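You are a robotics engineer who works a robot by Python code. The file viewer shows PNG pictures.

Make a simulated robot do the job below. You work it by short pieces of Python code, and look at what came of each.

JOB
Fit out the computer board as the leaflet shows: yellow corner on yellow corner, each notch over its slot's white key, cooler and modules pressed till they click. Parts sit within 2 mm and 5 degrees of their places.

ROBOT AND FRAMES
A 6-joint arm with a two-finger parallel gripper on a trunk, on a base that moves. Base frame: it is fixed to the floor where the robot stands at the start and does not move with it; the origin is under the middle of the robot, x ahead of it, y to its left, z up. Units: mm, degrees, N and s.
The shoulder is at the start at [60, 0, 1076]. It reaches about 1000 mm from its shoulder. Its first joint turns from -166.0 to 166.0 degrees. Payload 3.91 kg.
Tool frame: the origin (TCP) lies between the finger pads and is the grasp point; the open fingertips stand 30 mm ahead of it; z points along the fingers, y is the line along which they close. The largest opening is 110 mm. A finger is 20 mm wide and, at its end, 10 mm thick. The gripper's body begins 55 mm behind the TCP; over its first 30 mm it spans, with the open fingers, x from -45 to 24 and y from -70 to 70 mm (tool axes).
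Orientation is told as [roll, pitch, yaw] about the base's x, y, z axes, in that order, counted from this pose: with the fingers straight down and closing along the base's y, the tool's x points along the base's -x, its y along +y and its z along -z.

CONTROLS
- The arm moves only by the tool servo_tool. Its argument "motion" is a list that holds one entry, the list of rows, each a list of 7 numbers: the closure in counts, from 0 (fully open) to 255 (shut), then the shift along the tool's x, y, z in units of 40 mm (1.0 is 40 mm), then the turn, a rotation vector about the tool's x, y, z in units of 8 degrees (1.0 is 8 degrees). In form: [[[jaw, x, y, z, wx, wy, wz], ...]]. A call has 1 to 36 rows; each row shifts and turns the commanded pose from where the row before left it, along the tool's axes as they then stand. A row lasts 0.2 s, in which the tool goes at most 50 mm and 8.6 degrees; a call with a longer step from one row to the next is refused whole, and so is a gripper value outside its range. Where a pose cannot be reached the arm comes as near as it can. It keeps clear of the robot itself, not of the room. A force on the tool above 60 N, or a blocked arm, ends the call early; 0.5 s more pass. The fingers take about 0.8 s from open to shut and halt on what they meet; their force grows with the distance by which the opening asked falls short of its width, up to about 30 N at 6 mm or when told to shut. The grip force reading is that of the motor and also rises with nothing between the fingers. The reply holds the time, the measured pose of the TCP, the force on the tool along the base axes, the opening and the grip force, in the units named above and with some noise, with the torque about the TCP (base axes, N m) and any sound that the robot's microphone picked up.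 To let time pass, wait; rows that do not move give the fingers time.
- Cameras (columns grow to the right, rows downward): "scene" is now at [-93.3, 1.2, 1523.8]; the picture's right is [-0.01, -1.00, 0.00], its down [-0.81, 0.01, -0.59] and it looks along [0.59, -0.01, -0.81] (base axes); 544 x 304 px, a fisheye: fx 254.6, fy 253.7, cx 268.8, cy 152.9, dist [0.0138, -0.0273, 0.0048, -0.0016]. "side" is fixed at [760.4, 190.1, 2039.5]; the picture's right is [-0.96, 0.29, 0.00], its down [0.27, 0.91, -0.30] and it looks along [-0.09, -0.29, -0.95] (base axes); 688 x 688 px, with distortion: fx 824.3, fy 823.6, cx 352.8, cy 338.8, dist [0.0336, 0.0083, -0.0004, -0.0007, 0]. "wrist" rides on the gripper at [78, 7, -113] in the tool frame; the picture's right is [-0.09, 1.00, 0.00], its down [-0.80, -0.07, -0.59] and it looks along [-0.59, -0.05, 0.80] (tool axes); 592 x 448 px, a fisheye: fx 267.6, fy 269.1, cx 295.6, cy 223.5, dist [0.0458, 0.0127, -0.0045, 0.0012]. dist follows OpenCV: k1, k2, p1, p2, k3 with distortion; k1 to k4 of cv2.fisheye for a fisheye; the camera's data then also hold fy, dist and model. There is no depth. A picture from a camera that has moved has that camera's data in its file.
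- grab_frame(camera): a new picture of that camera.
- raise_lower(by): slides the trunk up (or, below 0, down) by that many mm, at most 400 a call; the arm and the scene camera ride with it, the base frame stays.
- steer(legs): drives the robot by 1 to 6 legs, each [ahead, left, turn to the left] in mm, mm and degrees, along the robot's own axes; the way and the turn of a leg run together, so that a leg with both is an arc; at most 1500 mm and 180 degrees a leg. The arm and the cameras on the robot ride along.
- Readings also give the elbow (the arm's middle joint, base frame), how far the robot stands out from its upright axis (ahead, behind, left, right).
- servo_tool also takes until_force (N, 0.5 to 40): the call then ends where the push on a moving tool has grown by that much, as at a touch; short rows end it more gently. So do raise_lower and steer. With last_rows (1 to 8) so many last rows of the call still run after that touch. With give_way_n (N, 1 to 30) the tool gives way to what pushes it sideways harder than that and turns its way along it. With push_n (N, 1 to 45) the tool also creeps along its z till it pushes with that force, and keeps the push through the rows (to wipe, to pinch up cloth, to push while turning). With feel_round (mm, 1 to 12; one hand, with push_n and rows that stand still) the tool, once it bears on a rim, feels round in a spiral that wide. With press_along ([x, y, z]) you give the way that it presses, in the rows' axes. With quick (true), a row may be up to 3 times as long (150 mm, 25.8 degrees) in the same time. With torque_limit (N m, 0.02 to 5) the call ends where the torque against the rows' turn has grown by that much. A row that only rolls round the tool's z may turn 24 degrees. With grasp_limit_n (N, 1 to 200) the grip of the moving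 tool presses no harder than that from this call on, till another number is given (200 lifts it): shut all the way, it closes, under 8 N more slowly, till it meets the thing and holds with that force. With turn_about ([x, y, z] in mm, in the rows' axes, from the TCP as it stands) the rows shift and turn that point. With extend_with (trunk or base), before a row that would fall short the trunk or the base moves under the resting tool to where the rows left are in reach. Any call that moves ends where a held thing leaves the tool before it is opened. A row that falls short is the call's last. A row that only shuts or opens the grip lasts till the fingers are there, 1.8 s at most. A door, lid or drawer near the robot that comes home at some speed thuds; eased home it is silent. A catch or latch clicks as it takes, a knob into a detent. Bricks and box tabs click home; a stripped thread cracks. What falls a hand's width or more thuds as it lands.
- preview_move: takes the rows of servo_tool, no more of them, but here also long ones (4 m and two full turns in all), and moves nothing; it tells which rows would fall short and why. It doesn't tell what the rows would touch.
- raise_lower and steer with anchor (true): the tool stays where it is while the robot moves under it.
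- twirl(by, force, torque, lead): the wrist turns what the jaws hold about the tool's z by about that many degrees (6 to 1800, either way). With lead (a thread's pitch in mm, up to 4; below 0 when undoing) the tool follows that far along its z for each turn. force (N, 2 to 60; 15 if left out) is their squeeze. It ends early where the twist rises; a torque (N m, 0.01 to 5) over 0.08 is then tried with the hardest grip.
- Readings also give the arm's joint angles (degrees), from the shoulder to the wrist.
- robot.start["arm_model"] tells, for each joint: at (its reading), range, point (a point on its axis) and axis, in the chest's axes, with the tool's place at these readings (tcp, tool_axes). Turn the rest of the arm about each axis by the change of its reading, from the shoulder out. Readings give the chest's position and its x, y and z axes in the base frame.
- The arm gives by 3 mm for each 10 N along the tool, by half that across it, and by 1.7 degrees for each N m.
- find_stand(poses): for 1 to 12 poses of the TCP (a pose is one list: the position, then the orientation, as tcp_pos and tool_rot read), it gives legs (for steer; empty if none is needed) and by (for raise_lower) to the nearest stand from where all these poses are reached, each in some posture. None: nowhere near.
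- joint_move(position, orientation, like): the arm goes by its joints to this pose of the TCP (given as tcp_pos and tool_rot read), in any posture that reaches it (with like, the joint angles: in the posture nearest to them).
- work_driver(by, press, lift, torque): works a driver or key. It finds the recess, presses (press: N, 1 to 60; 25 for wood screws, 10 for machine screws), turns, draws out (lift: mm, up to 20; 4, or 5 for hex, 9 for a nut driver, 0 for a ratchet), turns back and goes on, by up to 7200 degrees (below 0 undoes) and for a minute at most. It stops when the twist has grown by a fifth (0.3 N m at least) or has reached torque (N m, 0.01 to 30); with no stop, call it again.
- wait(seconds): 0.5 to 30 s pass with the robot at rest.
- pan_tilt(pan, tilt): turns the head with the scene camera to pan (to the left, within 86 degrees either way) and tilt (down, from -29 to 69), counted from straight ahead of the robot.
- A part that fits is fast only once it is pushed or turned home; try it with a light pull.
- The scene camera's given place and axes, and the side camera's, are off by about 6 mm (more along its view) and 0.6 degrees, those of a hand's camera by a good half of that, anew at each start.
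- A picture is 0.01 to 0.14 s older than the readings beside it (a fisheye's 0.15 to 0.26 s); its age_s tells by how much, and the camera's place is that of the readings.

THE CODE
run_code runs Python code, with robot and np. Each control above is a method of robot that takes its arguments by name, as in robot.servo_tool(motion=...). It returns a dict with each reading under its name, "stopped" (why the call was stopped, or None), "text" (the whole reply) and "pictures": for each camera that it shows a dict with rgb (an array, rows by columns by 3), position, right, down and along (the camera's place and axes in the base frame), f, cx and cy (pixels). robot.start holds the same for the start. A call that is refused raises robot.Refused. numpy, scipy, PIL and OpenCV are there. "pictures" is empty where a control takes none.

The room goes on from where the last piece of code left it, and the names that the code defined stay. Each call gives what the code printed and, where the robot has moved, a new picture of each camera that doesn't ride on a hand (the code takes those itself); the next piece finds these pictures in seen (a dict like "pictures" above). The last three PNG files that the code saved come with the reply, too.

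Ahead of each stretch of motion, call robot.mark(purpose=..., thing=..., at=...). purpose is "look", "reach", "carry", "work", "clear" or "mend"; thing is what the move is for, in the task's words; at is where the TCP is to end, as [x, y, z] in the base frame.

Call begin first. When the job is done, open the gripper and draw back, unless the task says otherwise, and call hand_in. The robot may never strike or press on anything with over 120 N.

Request:
begin()

```text
The code runs in /workdir/runs/start0.
time: 0.0
tcp_pos: [238.4, 413.0, 1181.2]
tool_rot: [-0.1, 0.1, 0.1]
force: [0.6, 0.0, -0.3]
ft_torque: [-0.01, 0.0, 0.01]
finger_gap: 109.9
finger_force: 0.1
joint angles: [-74.9, 19.6, 0.0, 80.5, 0.0, 79.9, 74.9]
elbow: [86.8, 94.2, 1498.8]
trunk travel left (down, up): [-491.0, 49.0]
robot x, y, heading: [-1.0, -3.0, -0.3]
stands out: [283.0, 280.0, 482.0, 280.0]
chest position: [0.4, 1.7, 1076.8]
chest axes: [[1.0, 0.0, 0.0001], [0.0, 1.0, -0.0012], [-0.0001, 0.0012, 1.0]]
head pan, tilt: [-0.5, 53.7]
at 0 s; pictures: scene, side
```

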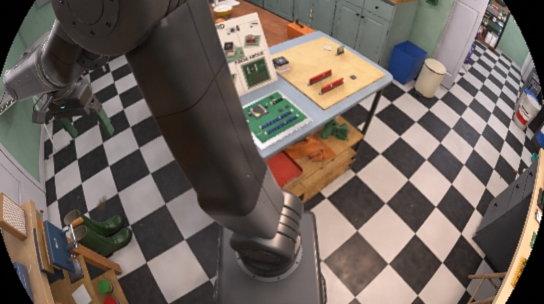

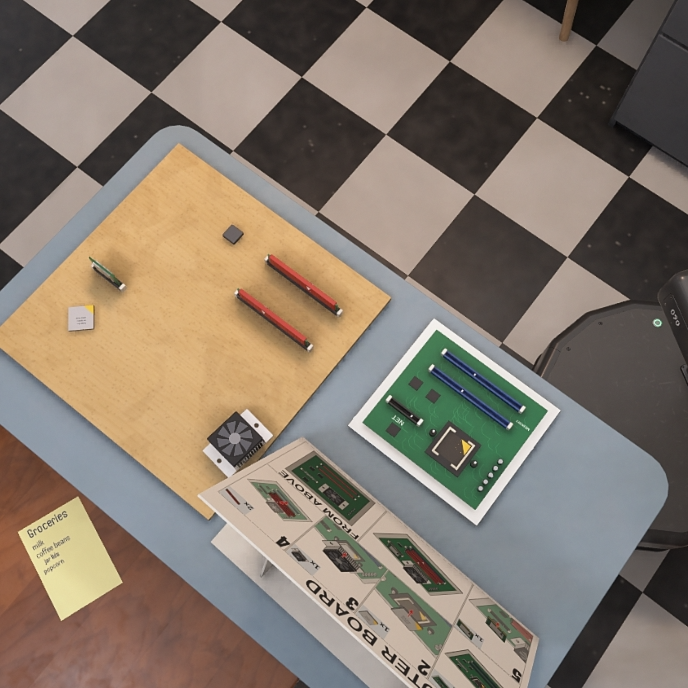

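```python
from PIL import Image
import cv2, os
print(robot.start.keys())
print(robot.start['arm_model'])
def sv(img,name,s=1,box=None):
    im=Image.fromarray(img)
    if box: im=im.crop(box)
    im=im.resize((int(im.width*s),int(im.height*s)),Image.LANCZOS); im.save(name)
P=robot.start['pictures']
for k,v in P.items(): print(k,{a:b for a,b in v.items() if a!='rgb'})
w=robot.grab_frame(camera='wrist')
print(w.keys(), w['text'])
sv(P['scene']['rgb'],'a.png',4,(180,0,420,200))
sv(np.ascontiguousarray(P['side']['rgb'][::-1,::-1]),'b.png',3,(130,0,510,270))
sv(w['pictures']['wrist']['rgb'],'c.png',2)
```

```text
dict_keys(['stopped', 'text', 'time', 'tcp_pos', 'tool_rot', 'force', 'ft_torque', 'finger_gap', 'finger_force', 'joint angles', 'elbow', 'trunk travel left (down, up)', 'robot x, y, heading', 'stands out', 'chest position', 'chest axes', 'head pan, tilt', 'pictures', 'arm_model'])
{'at': [-74.9, 19.62, 0.0, 80.5, 0.0, 79.87, 74.9], 'range': [[-164.0, 164.0], [-84.0, 118.0], [0.0, 0.0], [2.0, 152.0], [-164.0, 164.0], [-115.0, 115.0], [-172.0, 172.0]], 'point': [[60.1, -1.1, -179.9], [60.1, -1.3, 0.1], [71.4, 40.4, 121.7], [85.5, 92.1, 422.1], [112.7, 193.2, 352.7], [238.3, 409.0, 309.9], [238.3, 409.0, 239.9]], 'axis': [[-0.0001, 0.0012, -1.0], [-0.9655, 0.2605, 0.0004], [0.0, 0.0, 0.0], [-0.9655, 0.2605, 0.0004], [0.2564, 0.9507, -0.1746], [-0.9655, 0.2605, 0.0004], [-0.0001, 0.0013, -1.0]], 'slides': [False, False, False, False, False, False, False], 'tcp': [238.3, 409.2, 104.9], 'tool_axes': [[-1.0, -0.0001, 0.0001], [-0.0001, 1.0, 0.0013], [-0.0001, 0.0013, -1.0]]}
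scene {'position': array([-9.3300e+01,  1.2000e+00,  1.5238e+03]), 'right': array([-0.0081, -1.    ,  0.0012]), 'down': array([-0.8059,  0.0058, -0.5921]), 'along': array([ 0.592 , -0.0058, -0.8059]), 'f': 254.6, 'cx': 268.8, 'cy': 152.9, 'fy': 253.7, 'dist': array([ 0.0138, -0.0273,  0.0048, -0.0016]), 'model': 'fisheye', 'age_s': 0.24}
wrist {'position': array([ 159.2,  419. , 1293.6]), 'right': array([ 0.0885,  0.996 , -0.0019]), 'down': array([ 0.8014, -0.0701,  0.594 ]), 'along': array([ 0.5915, -0.0541, -0.8046]), 'f': 267.6, 'cx': 295.6, 'cy': 223.5, 'fy': 269.1, 'dist': array([ 0.0458,  0.0127, -0.0045,  0.0012]), 'model': 'fisheye', 'age_s': 0.208}
side {'position': array([ 760.4,  190.1, 2039.5]), 'right': array([-0.9578,  0.2874,  0.    ]), 'down': array([ 0.2742,  0.9139, -0.2993]), 'along': array([-0.086 , -0.2867, -0.9541]), 'f': 824.3, 'cx': 352.8, 'cy': 338.8, 'fy': 823.6, 'dist': array([ 0.0336,  0.0083, -0.0004, -0.0007,  0.    ]), 'model': 'radial', 'age_s': 0.095}
dict_keys(['stopped', 'text', 'taken', 'pictures']) taken
at 0 s; pictures: a.png, b.png, c.png
```

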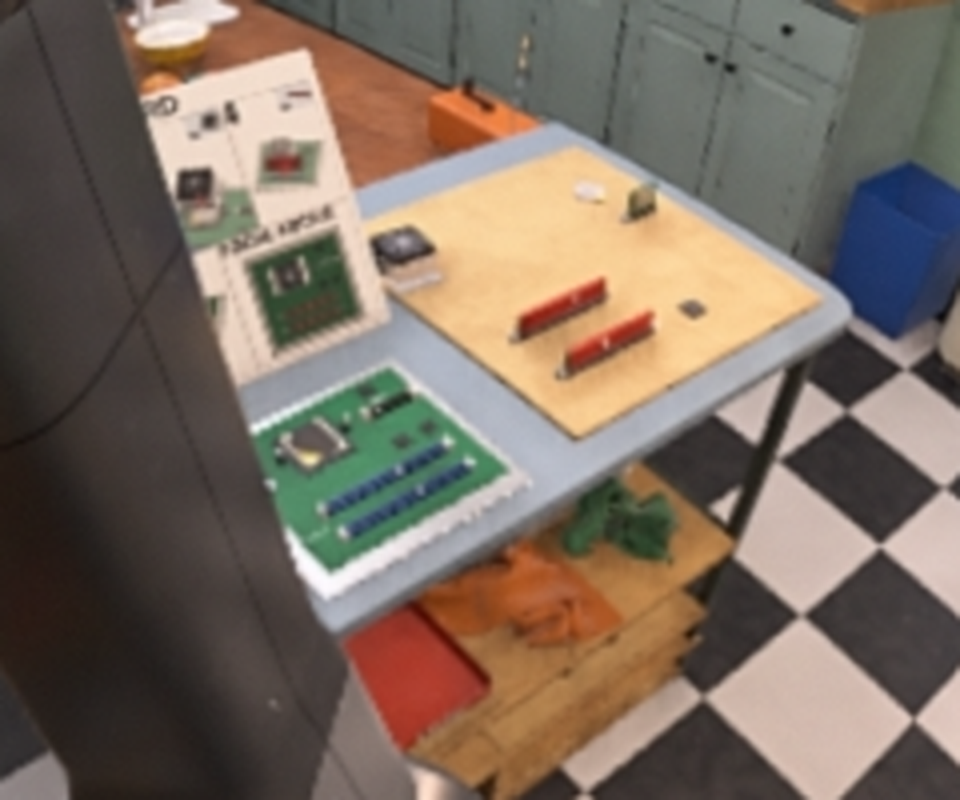

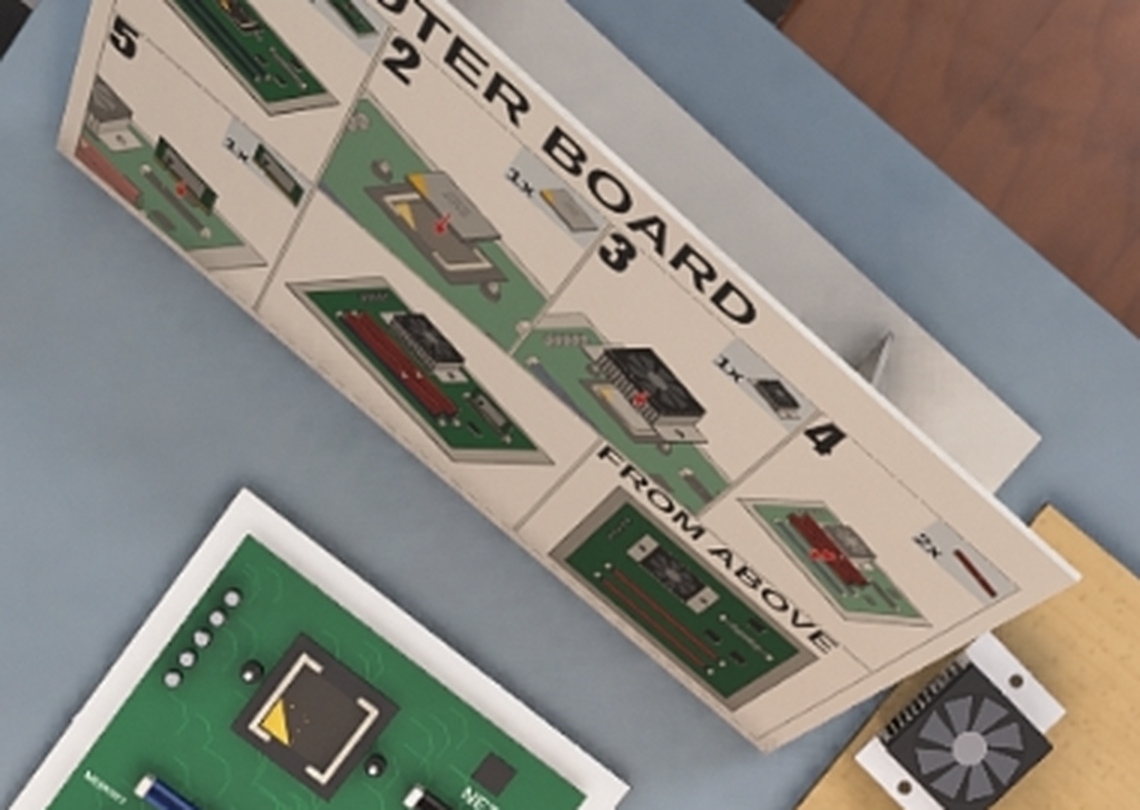

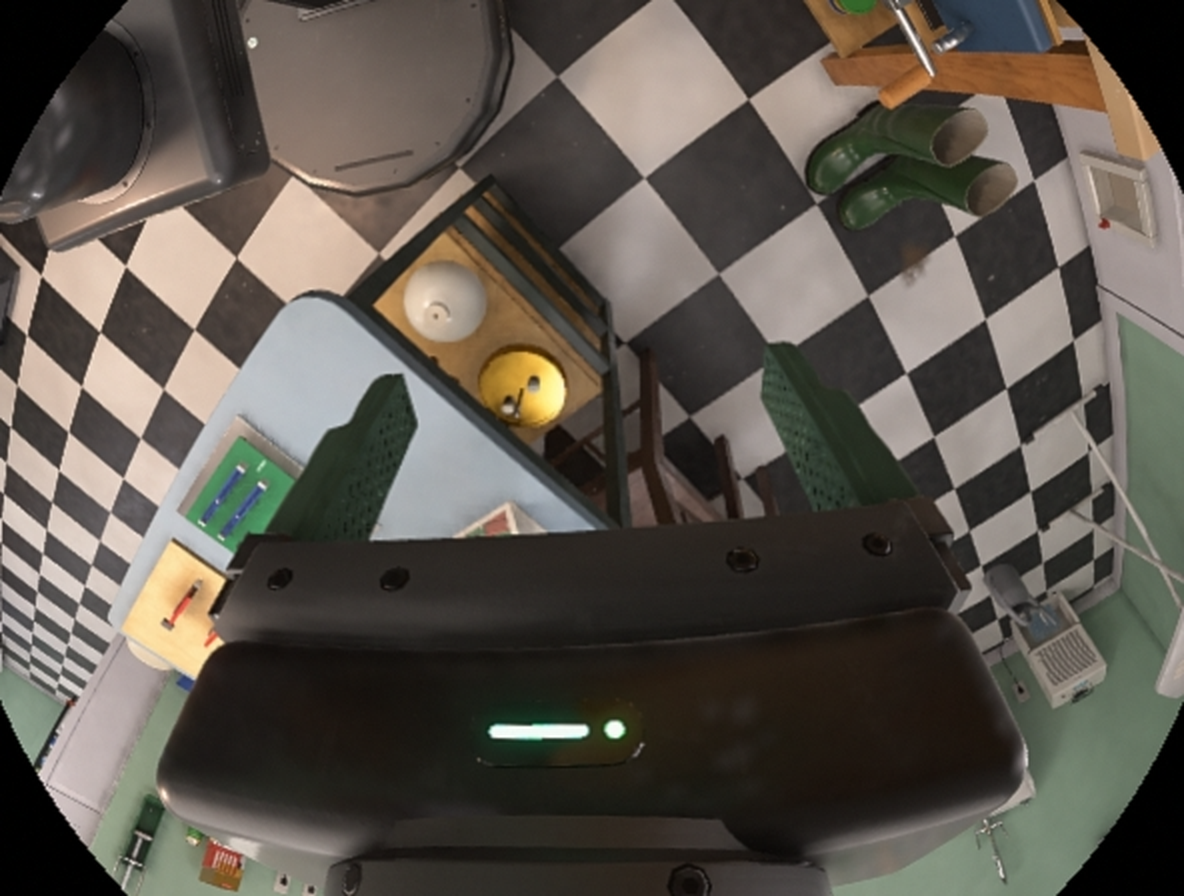

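```python
def avg(cam,n=8):
    L=[robot.grab_frame(camera=cam)['pictures'][cam] for i in range(n)]
    p=dict(L[-1]); p['rgb']=np.clip(np.mean([l['rgb'].astype(float) for l in L],0)+.5,0,255).astype(np.uint8)
    for k in ['position','right','down','along']:
        p[k]=np.mean([l[k] for l in L],0)
    return p
S0=avg('side'); C0=avg('scene'); W0=avg('wrist')
sv(S0['rgb'],'a.png',5,(340,310,570,530))
sv(S0['rgb'],'b.png',6,(200,210,360,370))
sv(S0['rgb'],'c.png',10,(50,240,150,350))
```

```text
at 0 s; pictures: a.png, b.png, c.png
```

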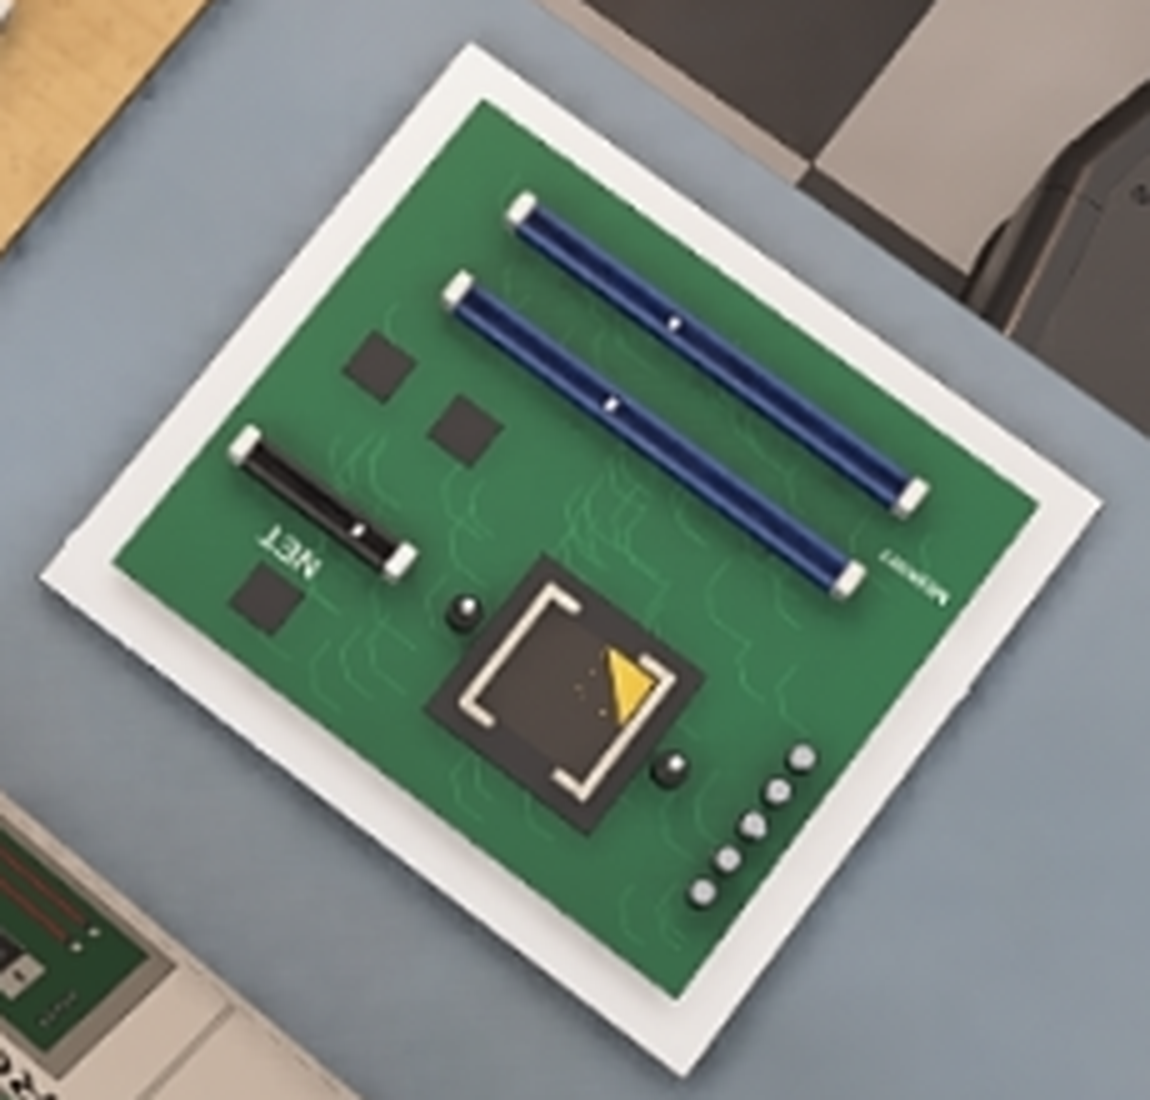

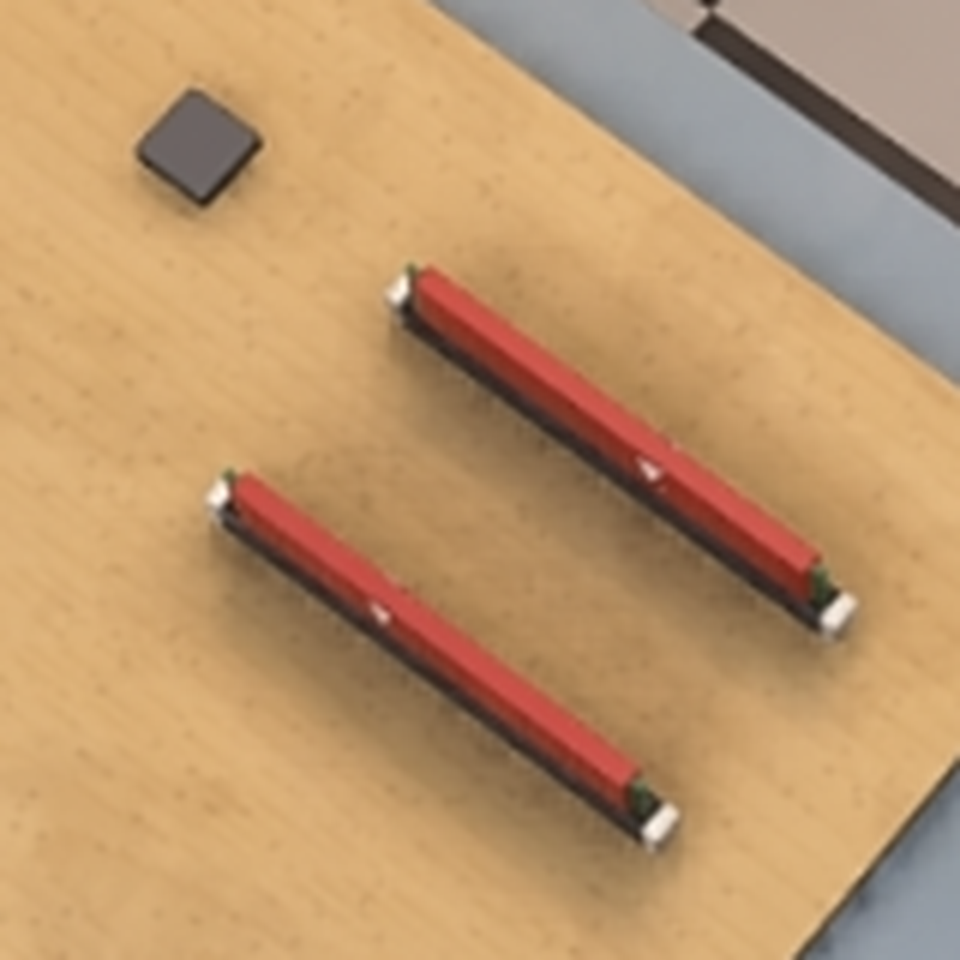

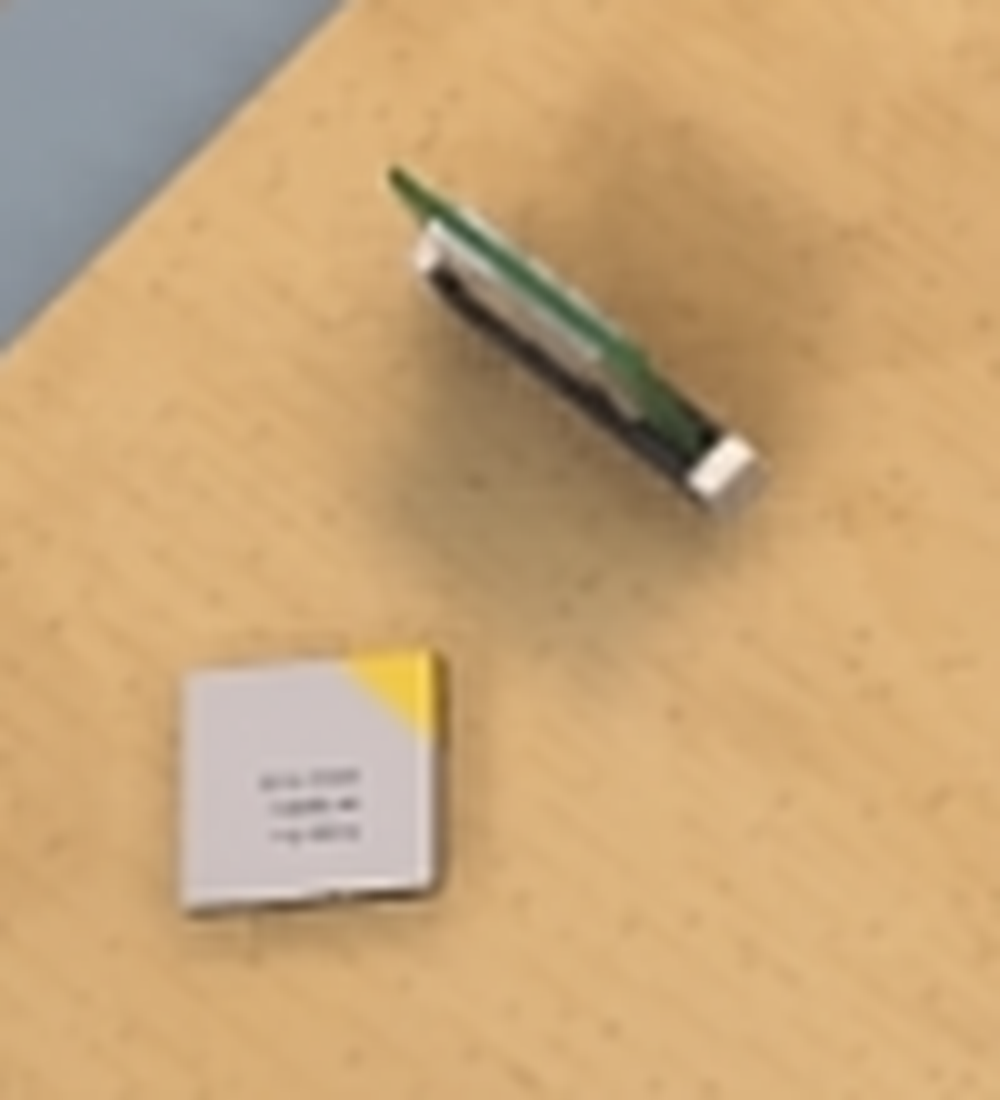

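```python
from scipy.spatial.transform import Rotation as Rot
from scipy.optimize import least_squares
def Kof(p): return np.array([[p['f'],0,p['cx']],[0,p['fy'],p['cy']],[0,0,1.]])
def Rof(p):
    R=np.array([p['right'],p['down'],p['along']]).T
    u,s,vt=np.linalg.svd(R); return u@vt
def ray(p,uv):
    uv=np.array(uv,float).reshape(-1,1,2)
    if p['model']=='fisheye': n=cv2.fisheye.undistortPoints(uv,Kof(p),np.array(p['dist'],float))
    else: n=cv2.undistortPoints(uv,Kof(p),np.array(p['dist'],float))
    n=n.reshape(-1,2); d=np.c_[n,np.ones(len(n))]@Rof(p).T
    return d/np.linalg.norm(d,axis=1)[:,None]
def proj(p,X):
    X=(np.array(X,float).reshape(-1,3)-p['position'])@Rof(p)
    if p['model']=='fisheye':
        r=np.hypot(X[:,0],X[:,1]); th=np.arctan2(r,X[:,2]); k=p['dist']
        td=th*(1+k[0]*th**2+k[1]*th**4+k[2]*th**6+k[3]*th**8); s=td/np.maximum(r,1e-9)
        return np.c_[p['f']*X[:,0]*s+p['cx'],p['fy']*X[:,1]*s+p['cy']]
    x=X[:,0]/X[:,2]; y=X[:,1]/X[:,2]; k=p['dist']; r2=x*x+y*y; c=1+k[0]*r2+k[1]*r2**2+k[4]*r2**3
    return np.c_[p['f']*(x*c+2*k[2]*x*y+k[3]*(r2+2*x*x))+p['cx'],p['fy']*(y*c+k[2]*(r2+2*y*y)+2*k[3]*x*y)+p['cy']]
def onz(p,uv,z):
    d=ray(p,uv); t=(z-p['position'][2])/d[:,2]; return p['position']+d*t[:,None]
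def tri(obs):
    A=np.zeros((3,3));b=np.zeros(3)
    for p,uv in obs:
        d=ray(p,uv)[0];M=np.eye(3)-np.outer(d,d);A+=M;b+=M@p['position']
    X=np.linalg.solve(A,b)
    return X,[np.round(proj(p,X)[0]-uv,1) for p,uv in obs]
np.set_printoptions(precision=2,suppress=True,linewidth=150)
def un(x,y,s,box): return ((x+.5)/s-.5+box[0],(y+.5)/s-.5+box[1])
bs=(340,310);bc=(180,0)
pairs={'white NE':(un(471,40,5,bs),un(531,482,4,bc)),'white near':(un(1104,503,5,bs),un(325,598,4,bc)),
'green a':(un(484,98,5,bs),un(511,473,4,bc)),'green b':(un(1041,504,5,bs),un(331,572,4,bc)),'green c':(un(110,562,5,bs),un(389,365,4,bc)),
'chip':(un(199,143,6,(200,210)),un(693,308,4,bc)),'cpu':(un(310,780,10,(50,240)),un(589,191,4,bc)),
'mat1':((391,298),un(577,436,4,bc)),'mat2':((179,143),un(822,298,4,bc)),'fan':((235,438),un(403,241,4,bc))}
for k,(a,b) in pairs.items(): print(k,*tri([(S0,a),(C0,b)]))
sv(C0['rgb'],'a.png',8,(235,35,385,155))
sv(S0['rgb'],'b.png',10,(190,395,290,495))
sv(W0['rgb'],'c.png',6,(40,170,190,350))
```

```text
white NE [ 529.53 -158.91  872.18] [array([-0.3, -0.8]), array([-0.3,  0.1])]
white near [399.88  25.35 872.18] [array([-1.2, -2.2]), array([-1.1,  0.2])]
green a [ 533.05 -139.35  879.6 ] [array([-0.5, -1.4]), array([-0.6,  0.1])]
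green b [419.84  21.06 880.54] [array([-1.4, -2.6]), array([-1.3,  0.2])]
green c [679.87 -36.21 881.49] [array([-0.3, -0.8]), array([-0.3,  0.1])]
chip [ 783.23 -370.79  888.06] [array([-0.2, -0.7]), array([-0.2,  0.1])]
cpu [1030.38 -300.83  887.52] [array([0.3, 0.9]), array([ 0.3, -0.1])]
mat1 [ 582.43 -206.51  879.16] [array([-0.5, -1.8]), array([-0.7,  0.2])]
mat2 [ 825.81 -546.08  886.49] [array([-0.1, -0.4]), array([-0.1,  0. ])]
fan [855.46 -57.34 914.41] [array([-0., -0.]), array([-0.,  0.])]
at 0 s; pictures: a.png, b.png, c.png
```

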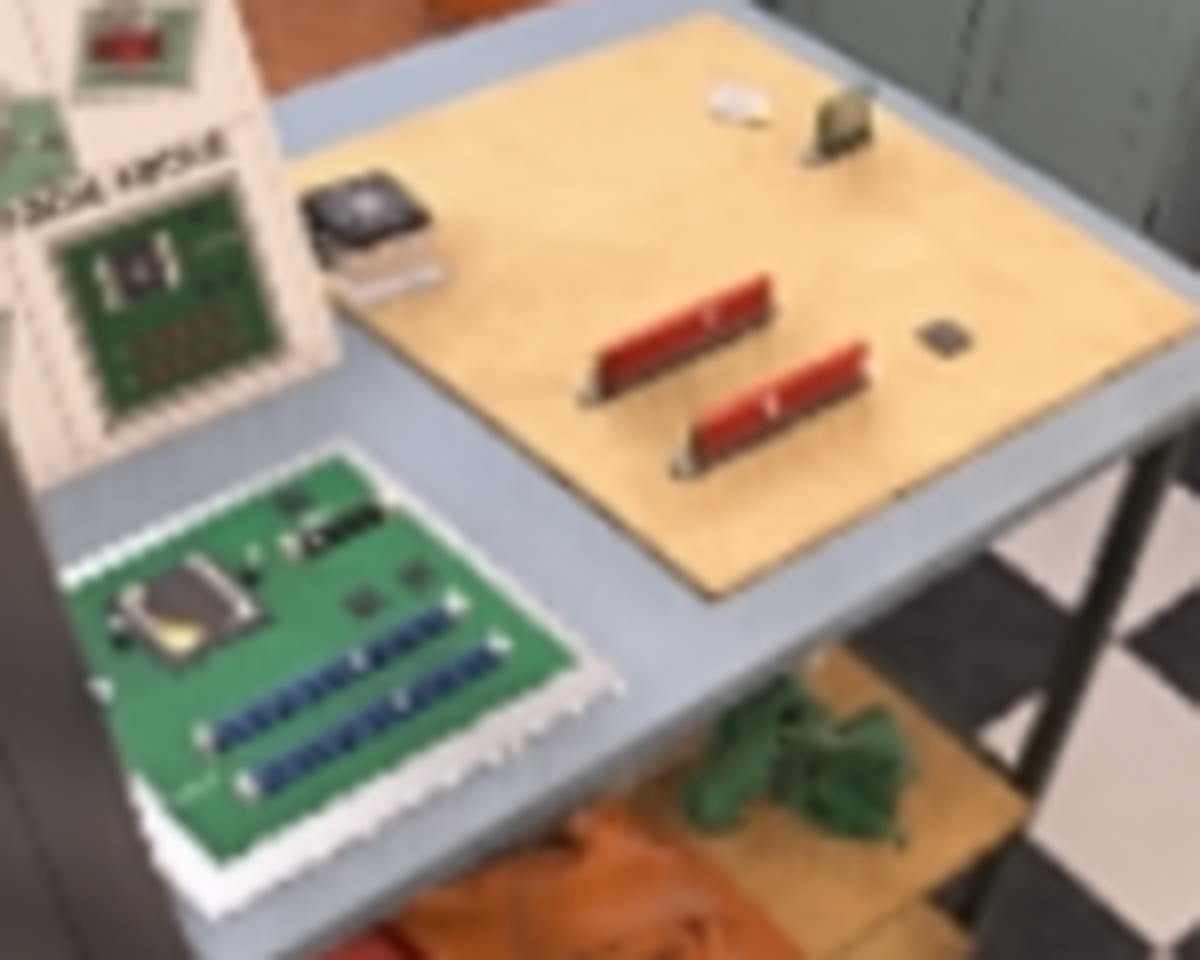

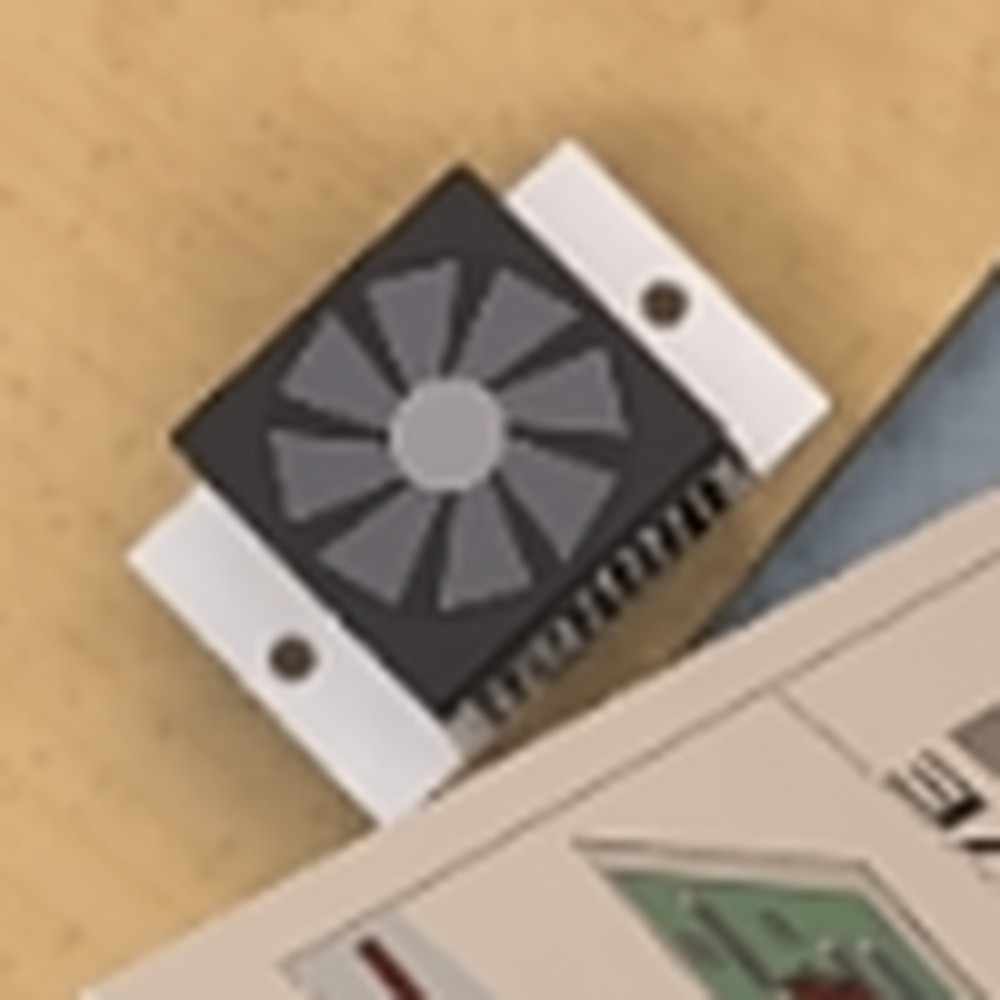

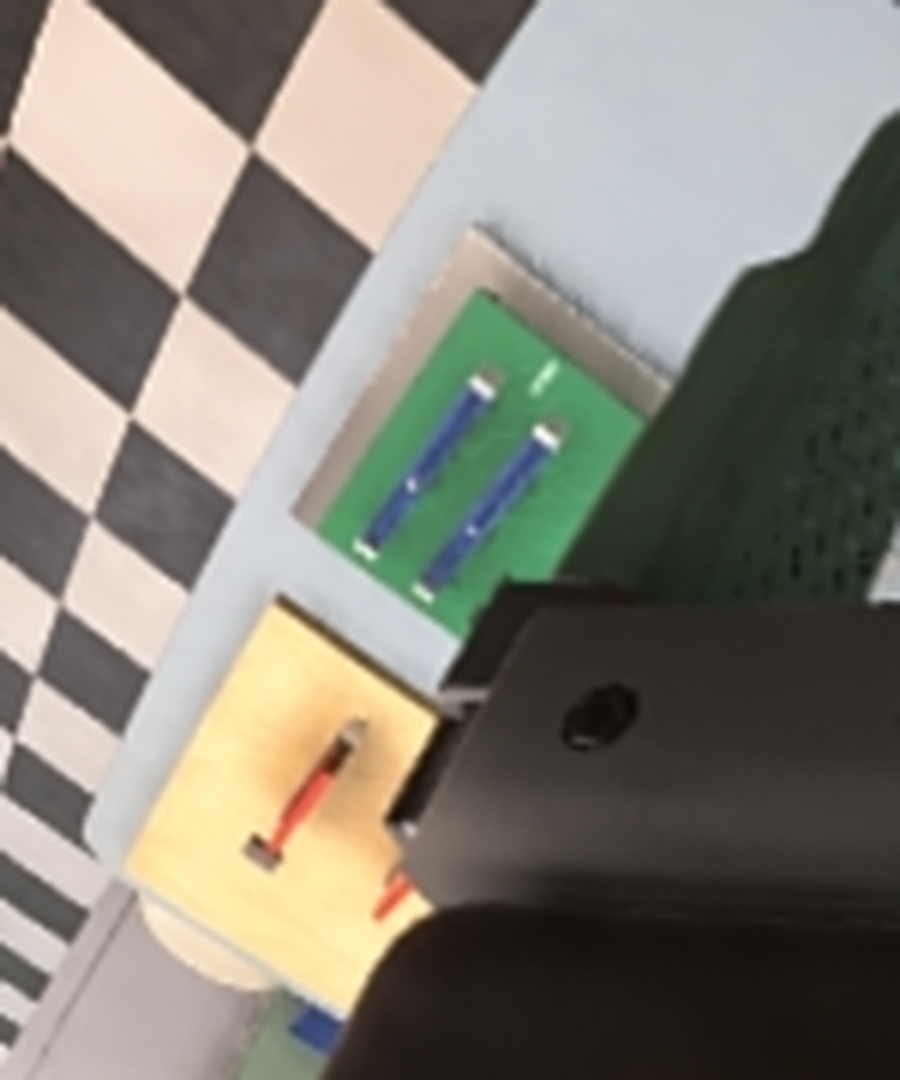

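```python
th=np.radians(35.3); V=np.array([np.cos(th),np.sin(th),0]); U=np.array([np.sin(th),-np.cos(th),0]); Z=np.array([0,0,1.])
def uvz(X): X=np.array(X,float); return np.stack([X@U,X@V,X@Z],-1)
TR,e=tri([(S0,(197.5,495.5)),(C0,un(306,49,4,bc))]); print('leaf top right',TR,uvz(TR),e)
BR,e=tri([(S0,(302.5,437)),(C0,un(390,320,4,bc))]); print('leaf bot right',BR,uvz(BR),e)
BL=onz(S0,(538,637),BR[2])[0]; print(BL,uvz(BL))
def ortho(p,O,A,B,w,h,s):
    xs,ys=np.meshgrid(np.arange(int(w*s))/s,np.arange(int(h*s))/s)
    X=O+xs.reshape(-1,1)*A+ys.reshape(-1,1)*B
    uv=proj(p,X).astype(np.float32)
    return cv2.remap(p['rgb'],uv[:,0].reshape(xs.shape),uv[:,1].reshape(xs.shape),cv2.INTER_CUBIC)
A=(BR-BL);w_=np.linalg.norm(A);A/=w_;B=BR-TR;h_=np.linalg.norm(B);B/=h_
sv(ortho(S0,TR-A*w_,A,B,w_,h_,3),'a.png')
for n,uv in {'chair leg':(565,40),'cabinet':(612,122),'cab2':(688,180)}.items(): print(n,onz(S0,uv,0),uvz(onz(S0,uv,0)))
for n,uv in {'edge1':(230,150),'edge2':(640,450),'fan':(235,438)}.items(): print(n,uvz(onz(S0,uv,872)))
im=ortho(C0,np.array([1200,800,0.]),np.array([0,-1.,0]),np.array([-1.,0,0]),2400,1800,0.4).copy()
c=540*U-30*V
cv2.circle(im,(int((800-c[1])*.4),int((1200-c[0])*.4)),int(283*.4),(255,0,0),2)
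cv2.circle(im,(int((800)*.4),int((1200)*.4)),int(283*.4),(0,255,0),2)
sv(im,'b.png')
poses=[[1030,-301,910,0,0,-17],[585,50,915,0,0,-55],[855,-57,920,0,0,27],[990,-365,930,0,0,-55],[990,-365,930,0,0,125],[690,-270,920,0,0,125],[490,-45,920,0,0,-55],[490,-45,920,0,0,125]]
print(robot.find_stand(poses=poses))
```

```text
leaf top right [ 891.68   41.16 1128.71] [ 481.67  751.52 1128.71] [array([0.6, 1.5]), array([ 0.4, -0.1])]
leaf bot right [766.43 -40.83 871.87] [476.21 601.92 871.87] [array([-0.1, -0.3]), array([-0.1,  0. ])]
[538.99 307.34 871.87] [ 60.63 617.49 871.87]
chair leg [[ -275.44 -1117.05     0.  ]] [[ 752.5  -870.29    0.  ]]
cabinet [[-304.72 -825.12    0.  ]] [[ 497.33 -725.5     0.  ]]
cab2 [[-434.79 -595.68    0.  ]] [[ 234.91 -699.06    0.  ]]
edge1 [[858.34 313.54 872.  ]]
edge2 [[ 86.76 321.41 872.  ]]
fan [[550.81 662.58 872.  ]]
{'stopped': None, 'text': 'legs: [[300.0, -375.0, 0.0]]\nby: 0.0', 'legs': [[300.0, -375.0, 0.0]], 'by': 0.0, 'pictures': {}}
at 0 s; pictures: scene, side, a.png, b.png
```

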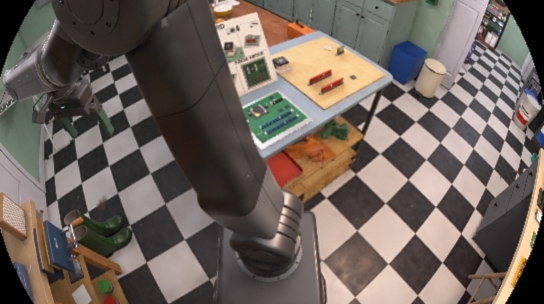

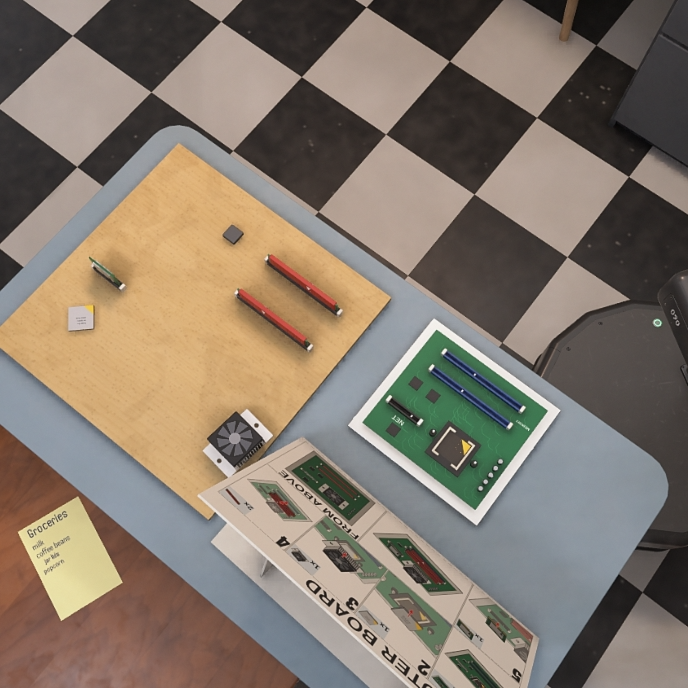

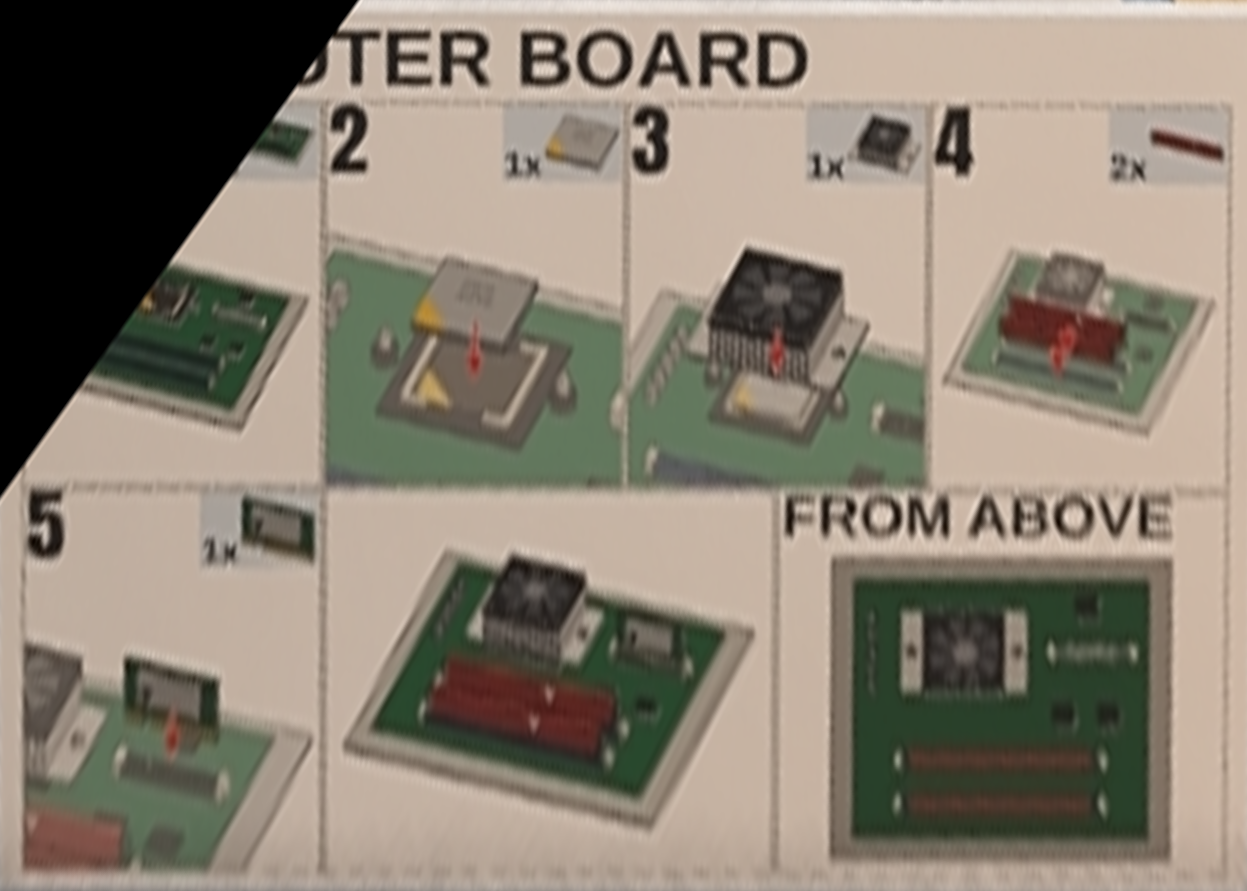

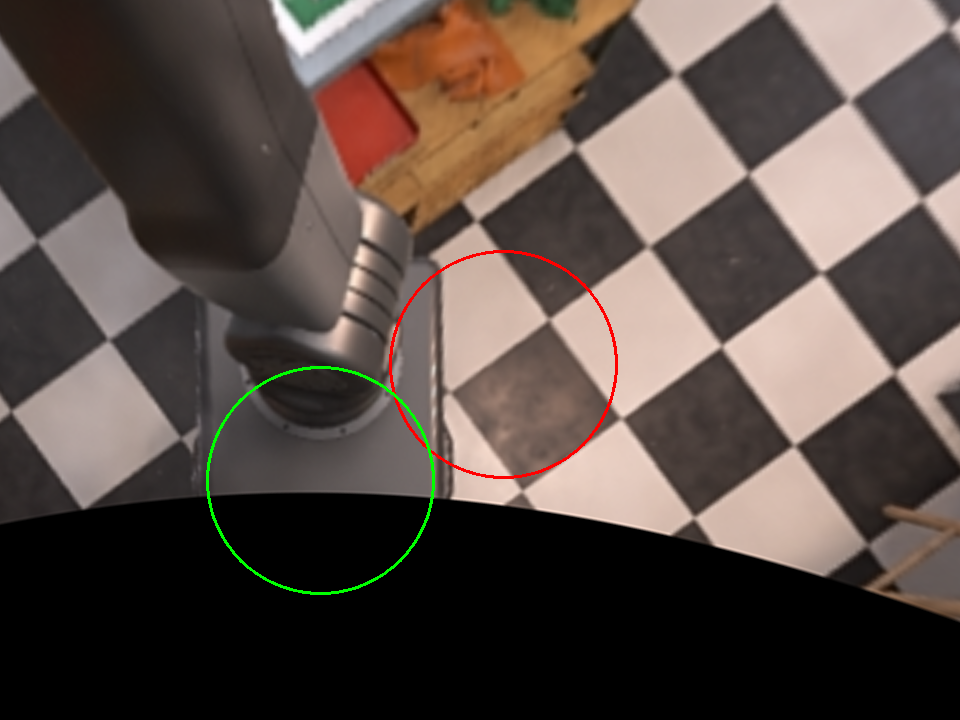

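```python
robot.mark(purpose='reach',thing='processor',at=[535,-12,1181])
r=robot.steer(legs=[[297,-425,0]])
print(r['text'])
last=r
W1=avg('wrist',12)
print({a:b for a,b in W1.items() if a!='rgb'})
sv(W1['rgb'],'a.png',2)
L=[robot.grab_frame(camera='wrist')['pictures']['wrist'] for i in range(6)]
for l in L: print(l['position'],l['right']*1000,l['along']*1000)
```

```text
time: 3.1
tcp_pos: [530.0, -4.1, 1180.4]
tool_rot: [-0.1, -0.1, 0.5]
force: [0.1, -0.7, -0.5]
ft_torque: [-0.01, -0.02, 0.04]
finger_gap: 109.9
finger_force: 0.2
joint angles: [-74.9, 19.7, 0.0, 80.4, 0.0, 80.0, 74.9]
elbow: [380.8, -322.3, 1496.5]
trunk travel left (down, up): [-491.0, 49.0]
robot x, y, heading: [296.8, -419.0, 0.4]
stands out: [283.0, 280.0, 483.0, 280.0]
chest position: [294.7, -415.9, 1076.8]
chest axes: [[1.0, 0.0081, 0.0003], [-0.0081, 1.0, -0.0015], [-0.0003, 0.0015, 1.0]]
head pan, tilt: [-0.5, 53.7]
{'position': array([ 450. ,    3.1, 1293.8]), 'right': array([ 0.08,  1.  , -0.  ]), 'down': array([ 0.8 , -0.06,  0.59]), 'along': array([ 0.59, -0.05, -0.8 ]), 'f': 267.6, 'cx': 295.6, 'cy': 223.5, 'fy': 269.1, 'dist': array([ 0.05,  0.01, -0.  ,  0.  ]), 'model': 'fisheye', 'age_s': 0.221}
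[ 450.     3.1 1293.8] [ 79.2 996.8  -3.3] [ 591.5  -49.7 -804.8]
[ 450.     3.1 1293.8] [ 79.2 996.8  -3.3] [ 591.5  -49.7 -804.8]
[ 450.     3.1 1293.8] [ 79.2 996.8  -3.3] [ 591.5  -49.7 -804.8]
[ 450.     3.1 1293.8] [ 79.2 996.8  -3.3] [ 591.5  -49.7 -804.8]
[ 450.     3.1 1293.8] [ 79.2 996.8  -3.3] [ 591.5  -49.7 -804.8]
[ 450.     3.1 1293.8] [ 79.2 996.8  -3.3] [ 591.5  -49.7 -804.8]
at 3 s; pictures: scene, side, a.png
```

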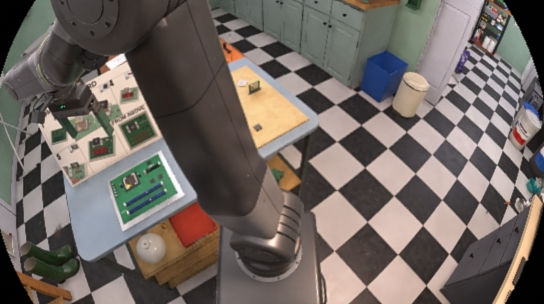

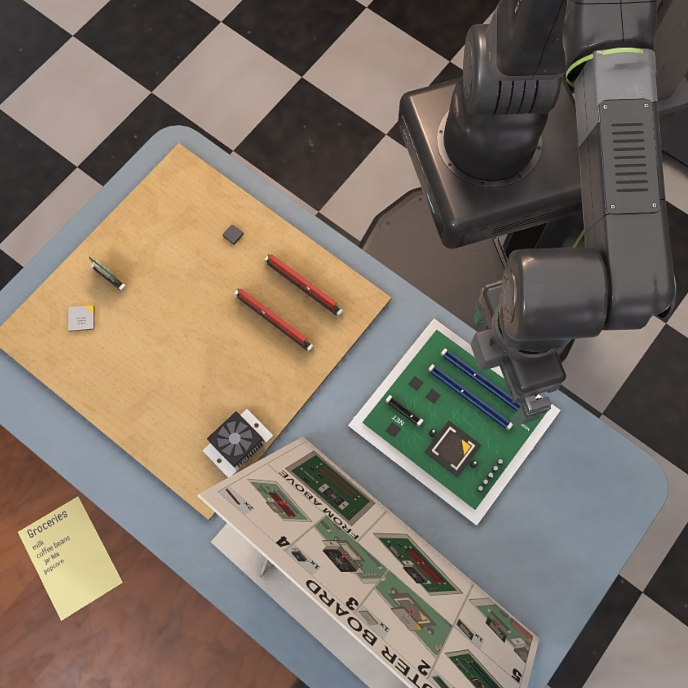

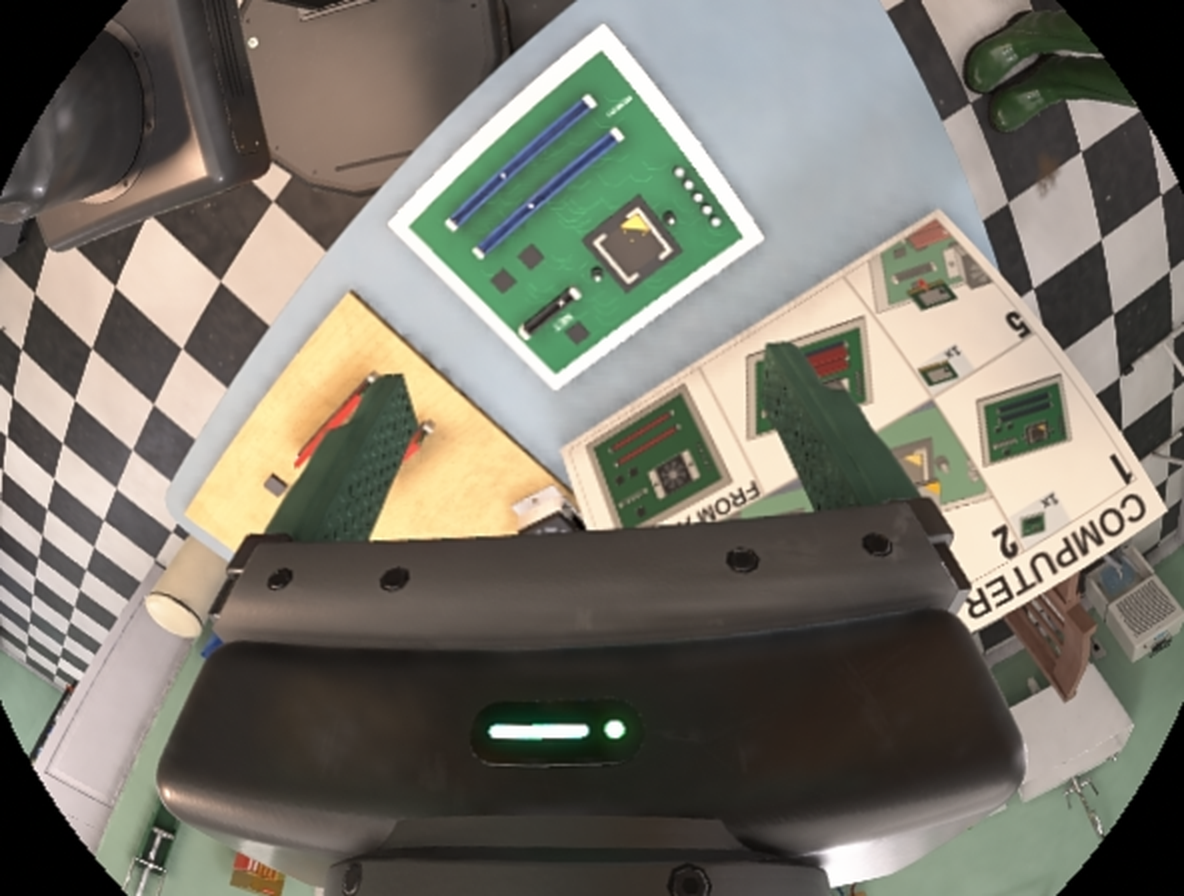

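```python
C1=avg('scene'); S1=avg('side')
R0=np.diag([-1.,1,-1])
def Rtool(rpy): return Rot.from_euler('xyz',rpy,degrees=True).as_matrix()@R0
LOG=[(robot.start,W0),(last,W1)]
def mount():
    ts=[];Rs=[]
    for r,w in LOG:
        R=Rtool(r['tool_rot']); ts.append(R.T@(w['position']-np.array(r['tcp_pos']))); Rs.append(R.T@Rof(w))
    return np.mean(ts,0),Rot.from_matrix(Rs).mean().as_matrix(),np.std(ts,0)
print(mount())
sv(W1['rgb'],'a.png',6,(185,5,390,200))
sv(W1['rgb'],'b.png',6,(80,130,300,280))
sv(W0['rgb'],'c.png',4,(150,150,470,280))
```

```text
(array([  79.56,    6.82, -112.91]), array([[-0.09, -0.8 , -0.59],
       [ 1.  , -0.07, -0.05],
       [ 0.  , -0.59,  0.8 ]]), array([0.18, 0.88, 0.64]))
at 3 s; pictures: a.png, b.png, c.png
```

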